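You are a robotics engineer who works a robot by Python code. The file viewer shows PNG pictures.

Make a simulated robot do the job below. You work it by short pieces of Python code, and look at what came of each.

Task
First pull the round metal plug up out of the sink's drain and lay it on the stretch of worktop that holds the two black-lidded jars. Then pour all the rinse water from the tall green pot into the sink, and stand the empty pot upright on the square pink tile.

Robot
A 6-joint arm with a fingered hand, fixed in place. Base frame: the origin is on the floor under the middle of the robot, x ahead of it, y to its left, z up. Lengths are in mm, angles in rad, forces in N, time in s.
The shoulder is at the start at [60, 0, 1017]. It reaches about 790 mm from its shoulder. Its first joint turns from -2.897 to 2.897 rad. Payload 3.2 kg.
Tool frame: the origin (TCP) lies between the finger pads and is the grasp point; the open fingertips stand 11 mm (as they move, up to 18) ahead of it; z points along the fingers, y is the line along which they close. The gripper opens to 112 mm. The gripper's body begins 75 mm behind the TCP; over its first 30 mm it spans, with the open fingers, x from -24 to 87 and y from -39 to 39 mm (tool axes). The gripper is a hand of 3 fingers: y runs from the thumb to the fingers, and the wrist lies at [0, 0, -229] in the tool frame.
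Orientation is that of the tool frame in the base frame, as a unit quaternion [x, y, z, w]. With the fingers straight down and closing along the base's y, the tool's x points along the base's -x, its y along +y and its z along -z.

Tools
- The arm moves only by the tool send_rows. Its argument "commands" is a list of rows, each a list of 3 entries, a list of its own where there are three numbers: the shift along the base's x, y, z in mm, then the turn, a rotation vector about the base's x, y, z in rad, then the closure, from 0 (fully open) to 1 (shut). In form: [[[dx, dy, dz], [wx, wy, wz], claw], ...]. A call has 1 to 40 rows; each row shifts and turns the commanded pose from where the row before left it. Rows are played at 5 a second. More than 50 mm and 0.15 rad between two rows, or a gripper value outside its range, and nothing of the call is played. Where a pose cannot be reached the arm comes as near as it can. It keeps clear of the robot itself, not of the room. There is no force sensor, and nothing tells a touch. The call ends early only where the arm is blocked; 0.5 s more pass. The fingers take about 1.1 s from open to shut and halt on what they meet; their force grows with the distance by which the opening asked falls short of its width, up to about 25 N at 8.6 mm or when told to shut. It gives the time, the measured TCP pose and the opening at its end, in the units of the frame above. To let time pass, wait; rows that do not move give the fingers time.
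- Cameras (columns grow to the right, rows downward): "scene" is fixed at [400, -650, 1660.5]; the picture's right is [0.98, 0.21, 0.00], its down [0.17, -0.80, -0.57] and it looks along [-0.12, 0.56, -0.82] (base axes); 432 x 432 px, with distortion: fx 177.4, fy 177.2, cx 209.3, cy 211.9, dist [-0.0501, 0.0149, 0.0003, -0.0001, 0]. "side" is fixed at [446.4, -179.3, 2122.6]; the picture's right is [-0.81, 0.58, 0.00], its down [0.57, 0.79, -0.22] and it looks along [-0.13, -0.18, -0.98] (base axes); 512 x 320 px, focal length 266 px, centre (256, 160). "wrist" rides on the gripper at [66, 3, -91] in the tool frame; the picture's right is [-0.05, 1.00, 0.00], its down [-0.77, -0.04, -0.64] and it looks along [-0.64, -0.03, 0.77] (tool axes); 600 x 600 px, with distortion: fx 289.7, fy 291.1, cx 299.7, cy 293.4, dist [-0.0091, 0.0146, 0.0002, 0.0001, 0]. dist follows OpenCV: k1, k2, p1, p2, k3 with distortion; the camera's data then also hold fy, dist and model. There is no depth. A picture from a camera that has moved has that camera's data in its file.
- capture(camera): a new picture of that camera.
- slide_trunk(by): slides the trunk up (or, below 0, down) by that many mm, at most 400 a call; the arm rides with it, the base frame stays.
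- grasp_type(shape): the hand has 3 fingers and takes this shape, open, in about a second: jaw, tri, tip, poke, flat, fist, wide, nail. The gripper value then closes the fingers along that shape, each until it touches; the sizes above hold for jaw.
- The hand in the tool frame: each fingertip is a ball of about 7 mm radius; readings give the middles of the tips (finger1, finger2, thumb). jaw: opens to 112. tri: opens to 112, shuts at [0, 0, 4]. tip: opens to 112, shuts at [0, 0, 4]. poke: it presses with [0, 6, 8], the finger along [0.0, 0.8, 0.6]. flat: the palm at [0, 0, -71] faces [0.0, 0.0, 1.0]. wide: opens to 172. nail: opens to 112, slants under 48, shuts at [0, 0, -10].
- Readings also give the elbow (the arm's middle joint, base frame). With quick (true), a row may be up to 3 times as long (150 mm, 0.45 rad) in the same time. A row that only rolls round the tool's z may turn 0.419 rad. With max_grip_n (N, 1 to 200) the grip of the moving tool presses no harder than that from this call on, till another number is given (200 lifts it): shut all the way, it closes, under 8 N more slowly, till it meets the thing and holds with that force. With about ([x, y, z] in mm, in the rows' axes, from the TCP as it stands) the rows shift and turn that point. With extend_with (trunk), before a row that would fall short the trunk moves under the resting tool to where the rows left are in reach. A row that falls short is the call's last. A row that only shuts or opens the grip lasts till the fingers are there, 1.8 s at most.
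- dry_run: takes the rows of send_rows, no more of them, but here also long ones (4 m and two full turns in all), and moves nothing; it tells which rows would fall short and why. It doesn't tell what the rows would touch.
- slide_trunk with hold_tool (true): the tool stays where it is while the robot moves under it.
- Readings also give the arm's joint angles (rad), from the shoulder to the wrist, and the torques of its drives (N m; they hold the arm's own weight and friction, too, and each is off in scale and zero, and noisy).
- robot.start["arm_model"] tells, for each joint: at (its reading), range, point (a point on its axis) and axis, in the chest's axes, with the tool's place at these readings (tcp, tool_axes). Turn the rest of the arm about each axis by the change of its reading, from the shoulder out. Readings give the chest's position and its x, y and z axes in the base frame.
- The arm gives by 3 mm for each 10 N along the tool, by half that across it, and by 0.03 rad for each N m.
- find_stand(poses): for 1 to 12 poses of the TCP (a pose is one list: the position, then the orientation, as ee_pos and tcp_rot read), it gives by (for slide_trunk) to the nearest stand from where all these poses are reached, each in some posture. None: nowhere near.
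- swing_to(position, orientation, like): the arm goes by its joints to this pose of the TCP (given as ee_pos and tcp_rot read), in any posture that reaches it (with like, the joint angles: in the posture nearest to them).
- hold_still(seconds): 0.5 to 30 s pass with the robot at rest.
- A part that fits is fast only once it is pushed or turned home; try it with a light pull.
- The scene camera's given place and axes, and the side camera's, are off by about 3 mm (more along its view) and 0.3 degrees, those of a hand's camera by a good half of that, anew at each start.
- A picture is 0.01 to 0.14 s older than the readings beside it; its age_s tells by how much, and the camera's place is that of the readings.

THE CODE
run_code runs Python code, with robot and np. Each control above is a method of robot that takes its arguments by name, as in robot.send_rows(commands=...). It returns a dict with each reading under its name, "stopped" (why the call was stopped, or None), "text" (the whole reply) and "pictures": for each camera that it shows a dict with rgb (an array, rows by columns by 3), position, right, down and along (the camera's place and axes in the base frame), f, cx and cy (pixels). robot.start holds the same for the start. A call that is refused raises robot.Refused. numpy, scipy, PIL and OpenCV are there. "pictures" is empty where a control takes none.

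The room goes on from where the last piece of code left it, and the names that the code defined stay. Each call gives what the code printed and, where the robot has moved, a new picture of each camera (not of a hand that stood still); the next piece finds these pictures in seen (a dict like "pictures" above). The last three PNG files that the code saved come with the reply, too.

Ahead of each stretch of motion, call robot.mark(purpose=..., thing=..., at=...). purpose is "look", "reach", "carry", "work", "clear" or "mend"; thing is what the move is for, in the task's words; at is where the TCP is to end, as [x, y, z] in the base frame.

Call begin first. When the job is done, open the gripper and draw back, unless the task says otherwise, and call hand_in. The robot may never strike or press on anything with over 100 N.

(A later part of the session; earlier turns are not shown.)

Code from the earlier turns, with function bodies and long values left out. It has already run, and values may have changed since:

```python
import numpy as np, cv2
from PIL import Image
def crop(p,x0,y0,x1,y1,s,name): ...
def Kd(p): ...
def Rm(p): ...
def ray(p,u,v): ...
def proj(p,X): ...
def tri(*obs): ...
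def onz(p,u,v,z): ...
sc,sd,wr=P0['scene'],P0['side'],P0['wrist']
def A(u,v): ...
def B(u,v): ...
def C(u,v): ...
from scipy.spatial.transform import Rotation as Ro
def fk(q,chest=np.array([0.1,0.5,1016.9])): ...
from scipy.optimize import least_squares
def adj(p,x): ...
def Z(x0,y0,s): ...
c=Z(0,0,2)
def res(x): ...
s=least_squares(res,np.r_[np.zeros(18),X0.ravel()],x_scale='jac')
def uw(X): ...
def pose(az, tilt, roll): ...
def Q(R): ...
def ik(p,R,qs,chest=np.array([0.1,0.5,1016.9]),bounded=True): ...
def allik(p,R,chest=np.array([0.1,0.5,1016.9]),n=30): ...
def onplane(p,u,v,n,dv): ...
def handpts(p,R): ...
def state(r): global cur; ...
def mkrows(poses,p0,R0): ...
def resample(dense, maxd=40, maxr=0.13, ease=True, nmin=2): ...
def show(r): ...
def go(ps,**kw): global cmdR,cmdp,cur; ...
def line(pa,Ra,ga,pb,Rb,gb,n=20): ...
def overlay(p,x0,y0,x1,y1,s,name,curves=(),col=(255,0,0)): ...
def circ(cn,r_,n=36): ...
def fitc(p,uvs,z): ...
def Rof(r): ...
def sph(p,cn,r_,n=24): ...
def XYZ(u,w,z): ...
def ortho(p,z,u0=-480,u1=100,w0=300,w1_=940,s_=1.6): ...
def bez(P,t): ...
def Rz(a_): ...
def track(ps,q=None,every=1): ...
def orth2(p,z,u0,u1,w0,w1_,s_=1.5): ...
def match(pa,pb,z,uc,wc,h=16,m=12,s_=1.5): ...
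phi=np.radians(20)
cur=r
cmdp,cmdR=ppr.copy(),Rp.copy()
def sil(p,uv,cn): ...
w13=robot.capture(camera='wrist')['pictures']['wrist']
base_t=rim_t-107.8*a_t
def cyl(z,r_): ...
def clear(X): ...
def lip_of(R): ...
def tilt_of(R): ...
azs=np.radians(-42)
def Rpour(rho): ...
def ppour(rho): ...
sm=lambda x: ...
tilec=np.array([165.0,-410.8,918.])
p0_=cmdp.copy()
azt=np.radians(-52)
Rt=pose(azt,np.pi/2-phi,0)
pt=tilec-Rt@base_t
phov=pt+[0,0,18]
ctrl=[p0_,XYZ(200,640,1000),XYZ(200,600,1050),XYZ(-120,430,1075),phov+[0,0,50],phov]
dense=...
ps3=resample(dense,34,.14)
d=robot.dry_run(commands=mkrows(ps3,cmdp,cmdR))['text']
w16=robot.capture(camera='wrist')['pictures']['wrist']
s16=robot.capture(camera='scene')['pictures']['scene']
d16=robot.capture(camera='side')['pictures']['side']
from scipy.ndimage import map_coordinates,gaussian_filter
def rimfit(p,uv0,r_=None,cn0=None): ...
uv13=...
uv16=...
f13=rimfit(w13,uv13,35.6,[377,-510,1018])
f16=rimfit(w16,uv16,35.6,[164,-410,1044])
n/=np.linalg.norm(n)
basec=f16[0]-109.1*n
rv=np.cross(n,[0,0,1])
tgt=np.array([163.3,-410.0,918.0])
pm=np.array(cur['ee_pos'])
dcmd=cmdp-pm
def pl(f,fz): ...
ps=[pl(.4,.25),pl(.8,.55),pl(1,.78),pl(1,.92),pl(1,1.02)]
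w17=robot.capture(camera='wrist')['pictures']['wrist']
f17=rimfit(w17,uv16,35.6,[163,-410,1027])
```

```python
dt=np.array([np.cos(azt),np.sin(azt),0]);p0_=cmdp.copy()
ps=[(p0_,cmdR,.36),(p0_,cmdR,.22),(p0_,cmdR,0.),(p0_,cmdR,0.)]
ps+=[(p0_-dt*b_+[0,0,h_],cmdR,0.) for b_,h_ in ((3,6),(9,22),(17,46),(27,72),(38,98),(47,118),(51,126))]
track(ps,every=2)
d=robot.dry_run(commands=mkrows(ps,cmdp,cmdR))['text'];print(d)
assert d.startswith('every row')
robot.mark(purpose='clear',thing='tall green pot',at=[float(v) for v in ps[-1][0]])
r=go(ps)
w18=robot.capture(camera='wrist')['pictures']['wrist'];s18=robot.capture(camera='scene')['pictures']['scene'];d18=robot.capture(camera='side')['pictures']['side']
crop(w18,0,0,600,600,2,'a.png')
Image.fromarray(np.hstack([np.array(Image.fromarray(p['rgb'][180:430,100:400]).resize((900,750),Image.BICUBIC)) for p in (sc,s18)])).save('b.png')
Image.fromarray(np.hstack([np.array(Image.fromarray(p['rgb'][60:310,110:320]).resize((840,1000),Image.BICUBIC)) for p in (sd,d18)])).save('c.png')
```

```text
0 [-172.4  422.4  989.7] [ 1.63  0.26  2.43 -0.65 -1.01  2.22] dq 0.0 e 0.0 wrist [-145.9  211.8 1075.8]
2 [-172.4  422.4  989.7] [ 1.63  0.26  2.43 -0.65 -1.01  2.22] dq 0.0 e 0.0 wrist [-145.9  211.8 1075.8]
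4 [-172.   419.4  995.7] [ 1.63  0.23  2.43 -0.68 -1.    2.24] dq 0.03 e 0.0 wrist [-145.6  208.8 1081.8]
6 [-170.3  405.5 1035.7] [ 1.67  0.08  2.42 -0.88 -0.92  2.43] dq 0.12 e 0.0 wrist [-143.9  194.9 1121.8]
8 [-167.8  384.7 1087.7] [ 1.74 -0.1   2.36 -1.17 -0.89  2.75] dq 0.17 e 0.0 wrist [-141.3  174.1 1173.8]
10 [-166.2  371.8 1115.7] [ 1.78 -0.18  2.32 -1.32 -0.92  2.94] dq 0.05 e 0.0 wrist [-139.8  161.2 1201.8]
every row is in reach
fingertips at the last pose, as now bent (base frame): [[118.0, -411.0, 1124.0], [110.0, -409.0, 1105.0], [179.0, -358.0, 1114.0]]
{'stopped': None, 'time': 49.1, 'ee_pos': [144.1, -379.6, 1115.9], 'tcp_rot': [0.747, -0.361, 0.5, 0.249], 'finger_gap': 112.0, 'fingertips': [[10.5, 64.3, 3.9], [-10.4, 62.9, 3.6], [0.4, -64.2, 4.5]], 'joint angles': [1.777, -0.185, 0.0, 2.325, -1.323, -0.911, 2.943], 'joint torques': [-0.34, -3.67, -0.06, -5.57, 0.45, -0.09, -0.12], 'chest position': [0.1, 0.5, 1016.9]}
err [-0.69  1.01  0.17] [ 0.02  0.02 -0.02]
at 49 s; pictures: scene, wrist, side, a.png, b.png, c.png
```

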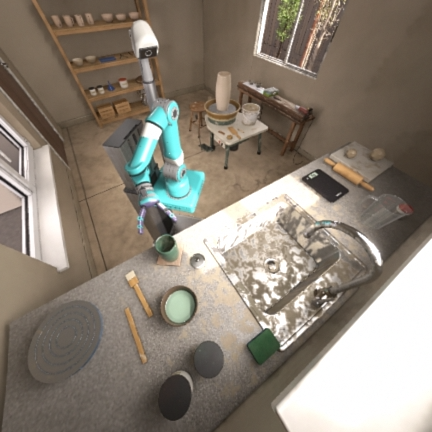

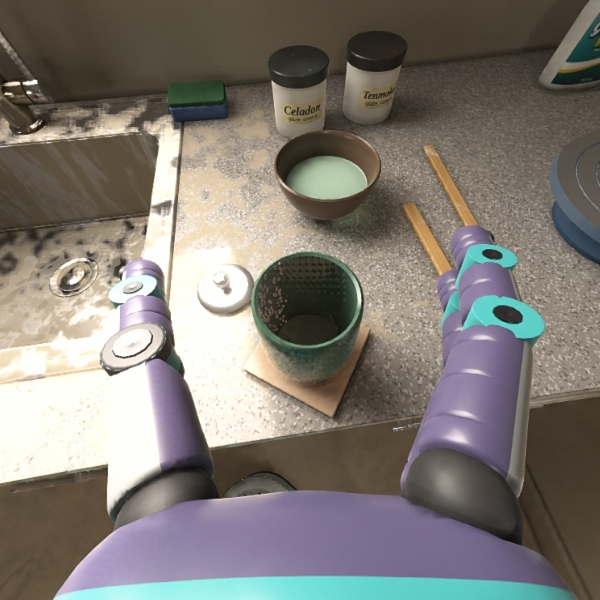

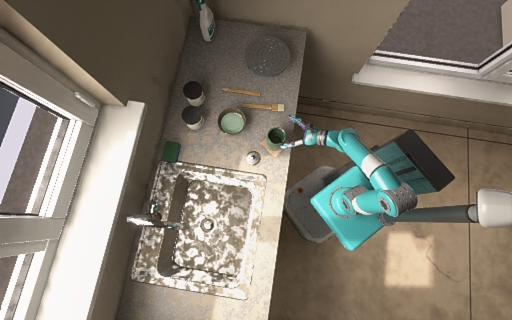

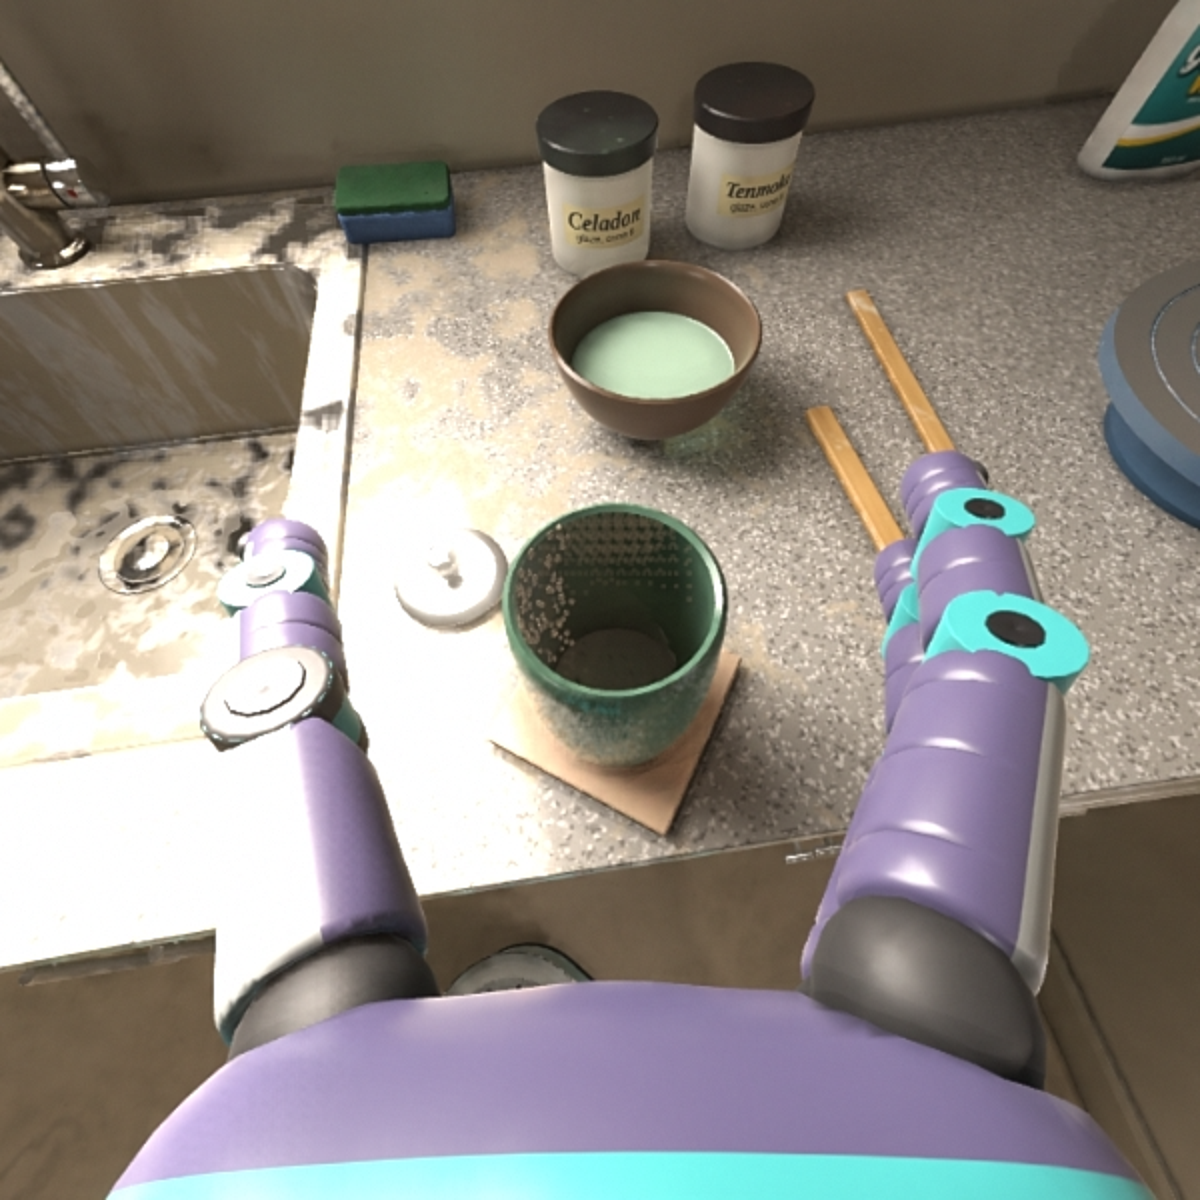

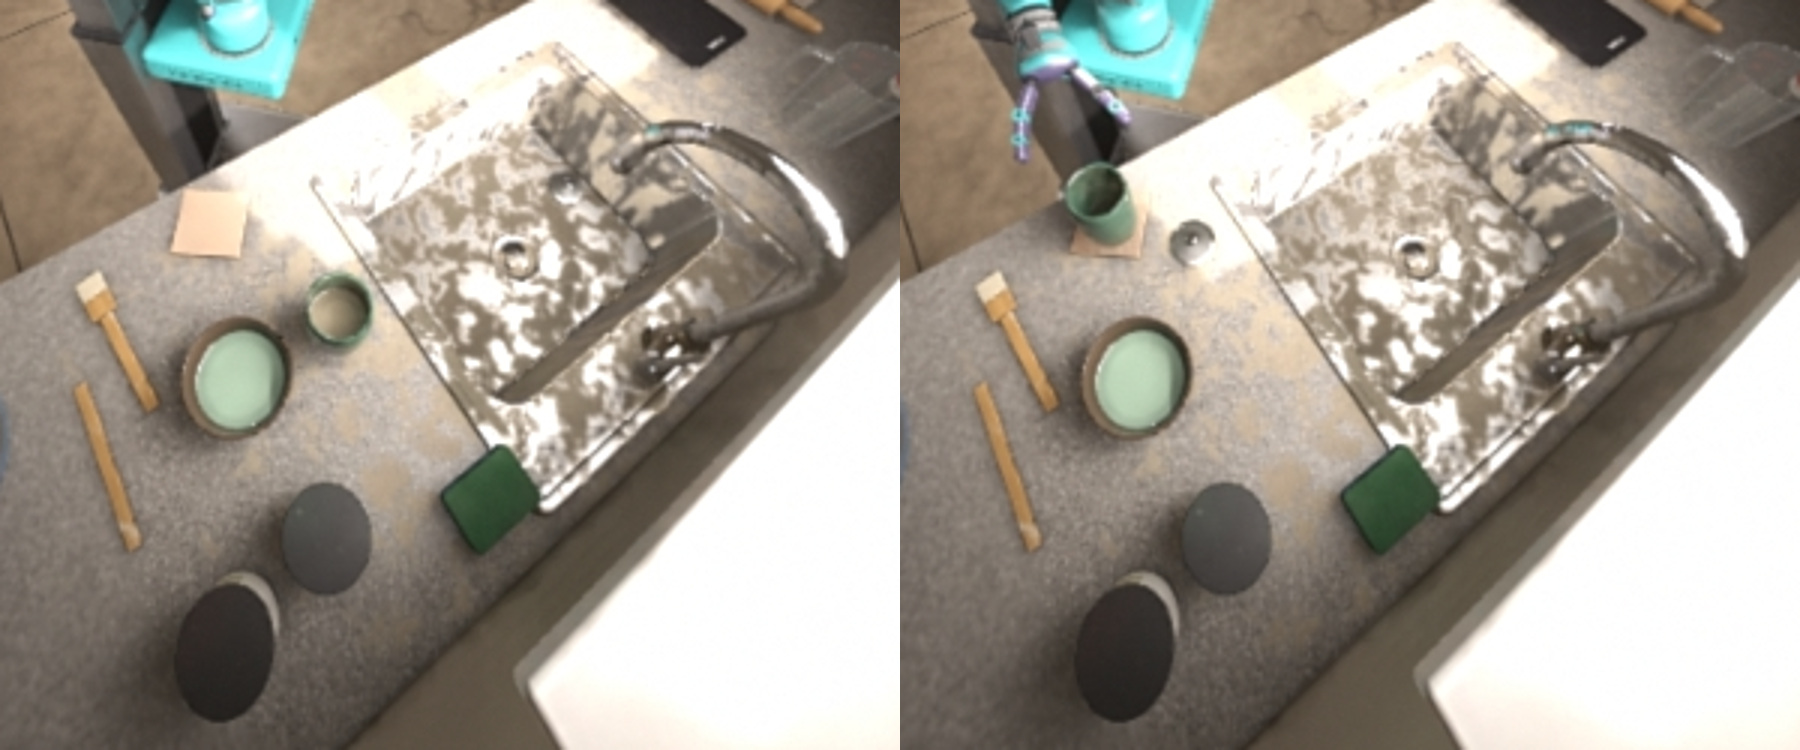

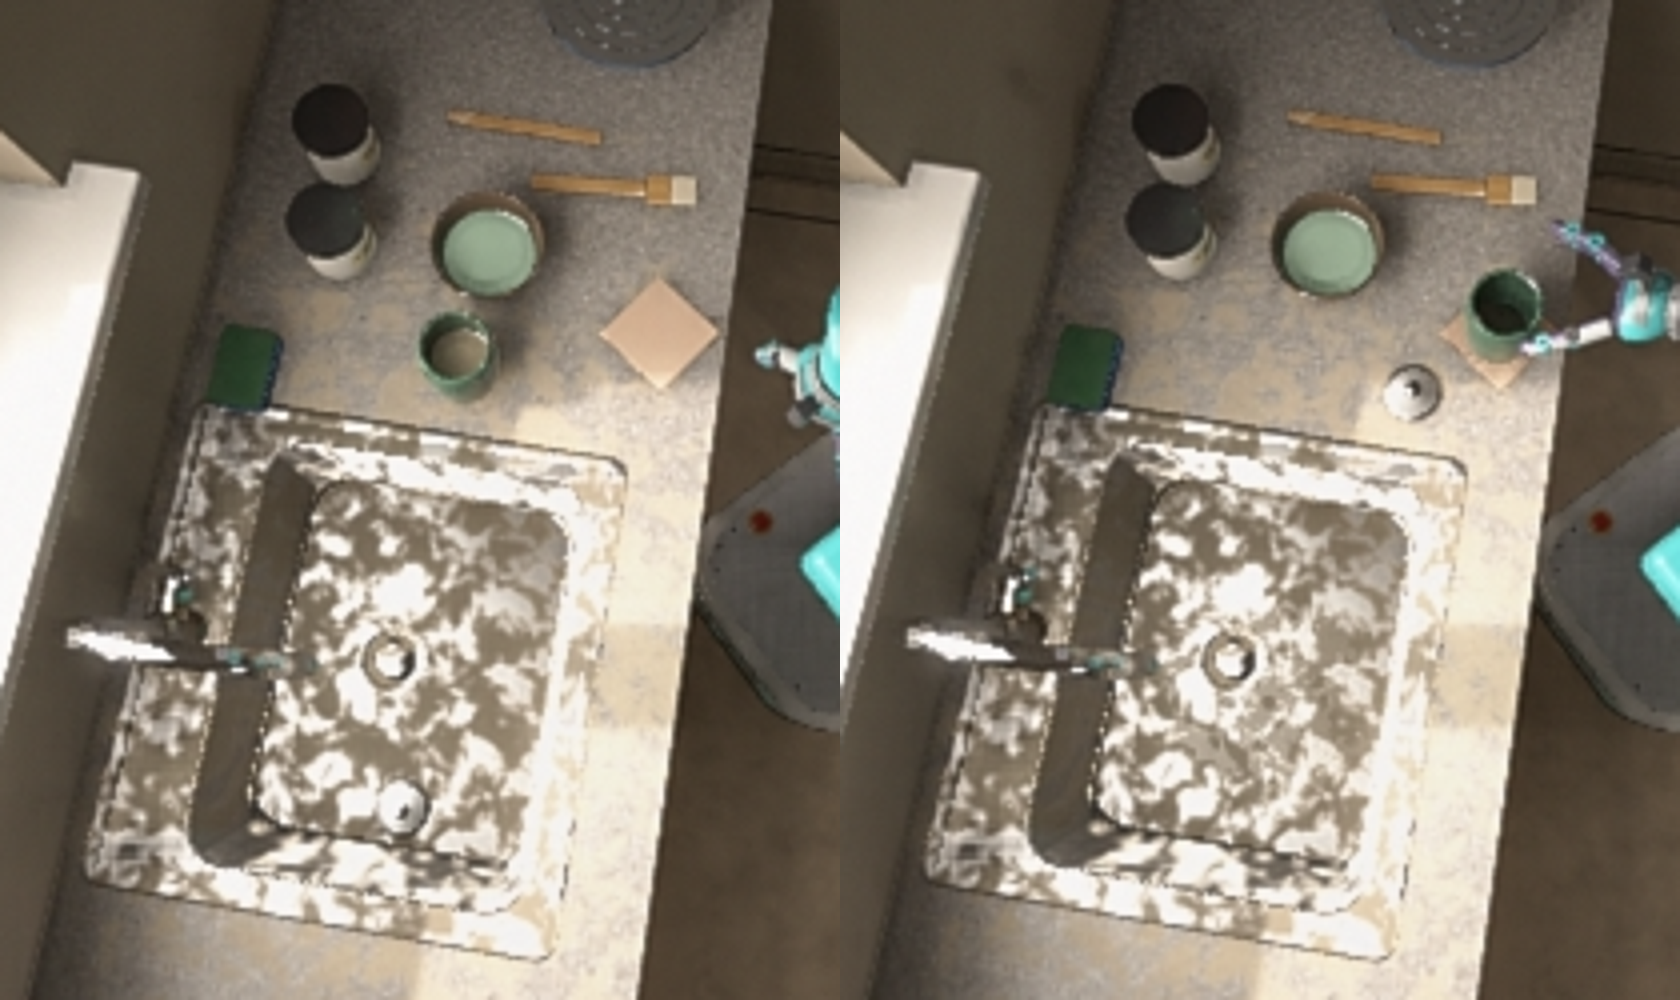

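```python
f18=rimfit(w18,[(513,600),(545,537),(615,511),(685,537),(716,600),(690,662),(620,690),(545,665)],35.6,[164,-410,1027]);print(f18,np.degrees(f18[1][:2]))
t_=[onz(w18,*c(*uv),918) for uv in [(492,742),(740,657),(665,835)]];print(t_,(t_[0]+t_[1])/2)
print('plug',uw(onz(w18,*c(450,578),915)))
```

```text
(array([ 163.92, -409.14, 1033.79]), array([-0.01, -0.06,  1.  ]), 58, np.float64(0.12393478775934597)) [-0.6  -3.64]
[array([ 199.8, -353.2,  918. ]), array([ 122.7, -466.3,  918. ]), array([ 105.8, -369.5,  918. ])] [ 161.25 -409.75  918.  ]
plug [-87.4 491.8 915. ]
at 49 s; pictures: none, as the robot has not moved
```

```python
cv=[circ([162,-410,1027.5],35.6),circ([162,-410,1026.5],40.6),circ([162,-410,918],38)]
overlay(w18,235,235,385,425,6,'a.png',cv)
ouv=[c(*uv) for uv in [(504,600),(538,530),(615,505),(692,530),(726,600),(695,670),(620,699),(538,672)]]
for z in (1024,1027,1030):print(z,fitc(w18,ouv,z))
overlay(adj(s18,s.x[:6]),148,225,192,272,18,'b.png',[circ([164.5,-411,1026.5],40.6),circ([164.5,-411,918],38)])
```

```text
1024 (array([ 166. , -413.4]), np.float64(80.1), np.float64(0.41))
1027 (array([ 165.1, -412.2]), np.float64(78.8), np.float64(0.4))
1030 (array([ 164.1, -410.9]), np.float64(77.5), np.float64(0.4))
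at 49 s; pictures: a.png, b.png
```

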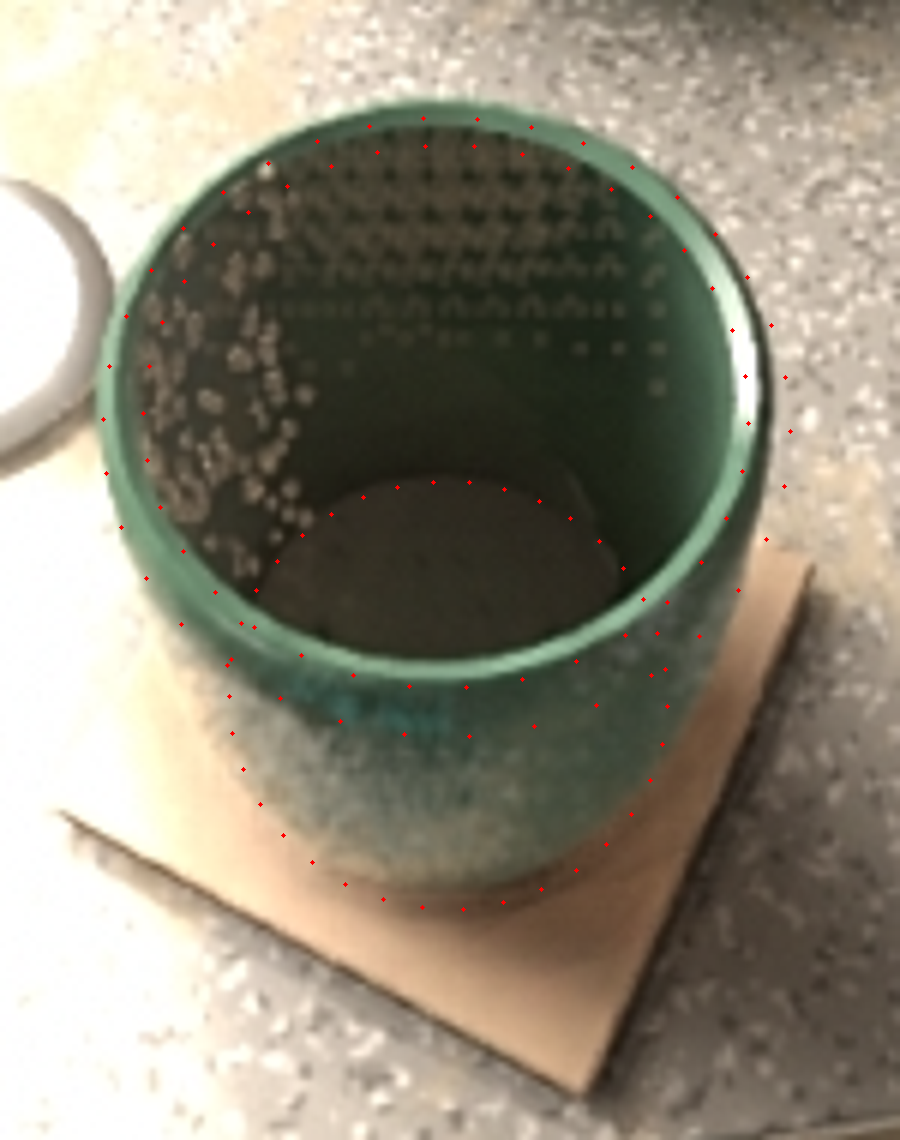

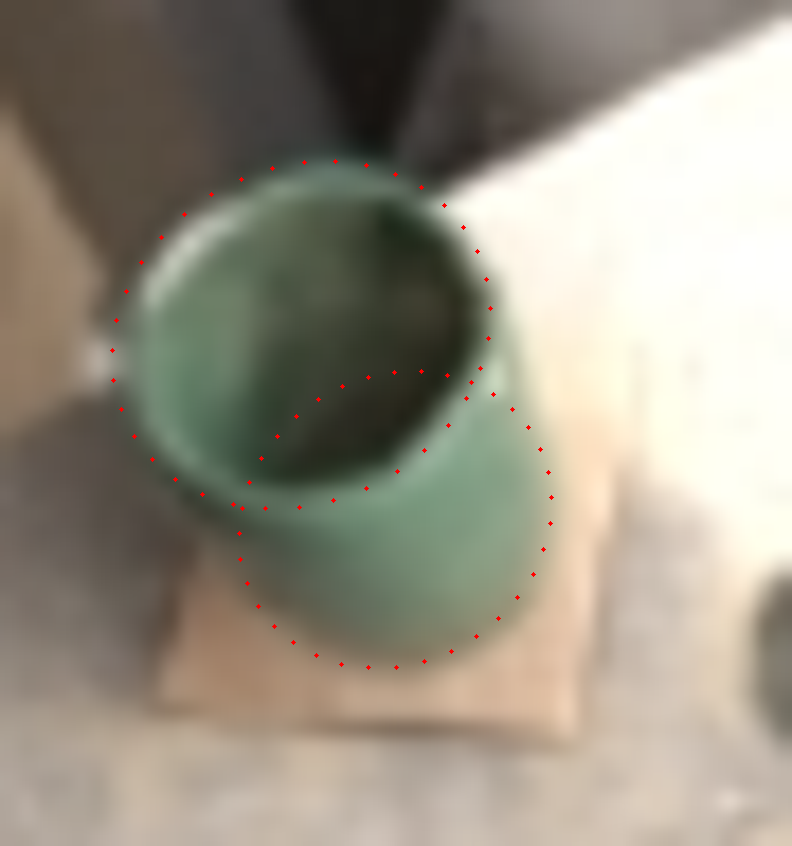

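Request:
hand_in()

```text
Handed in.
```

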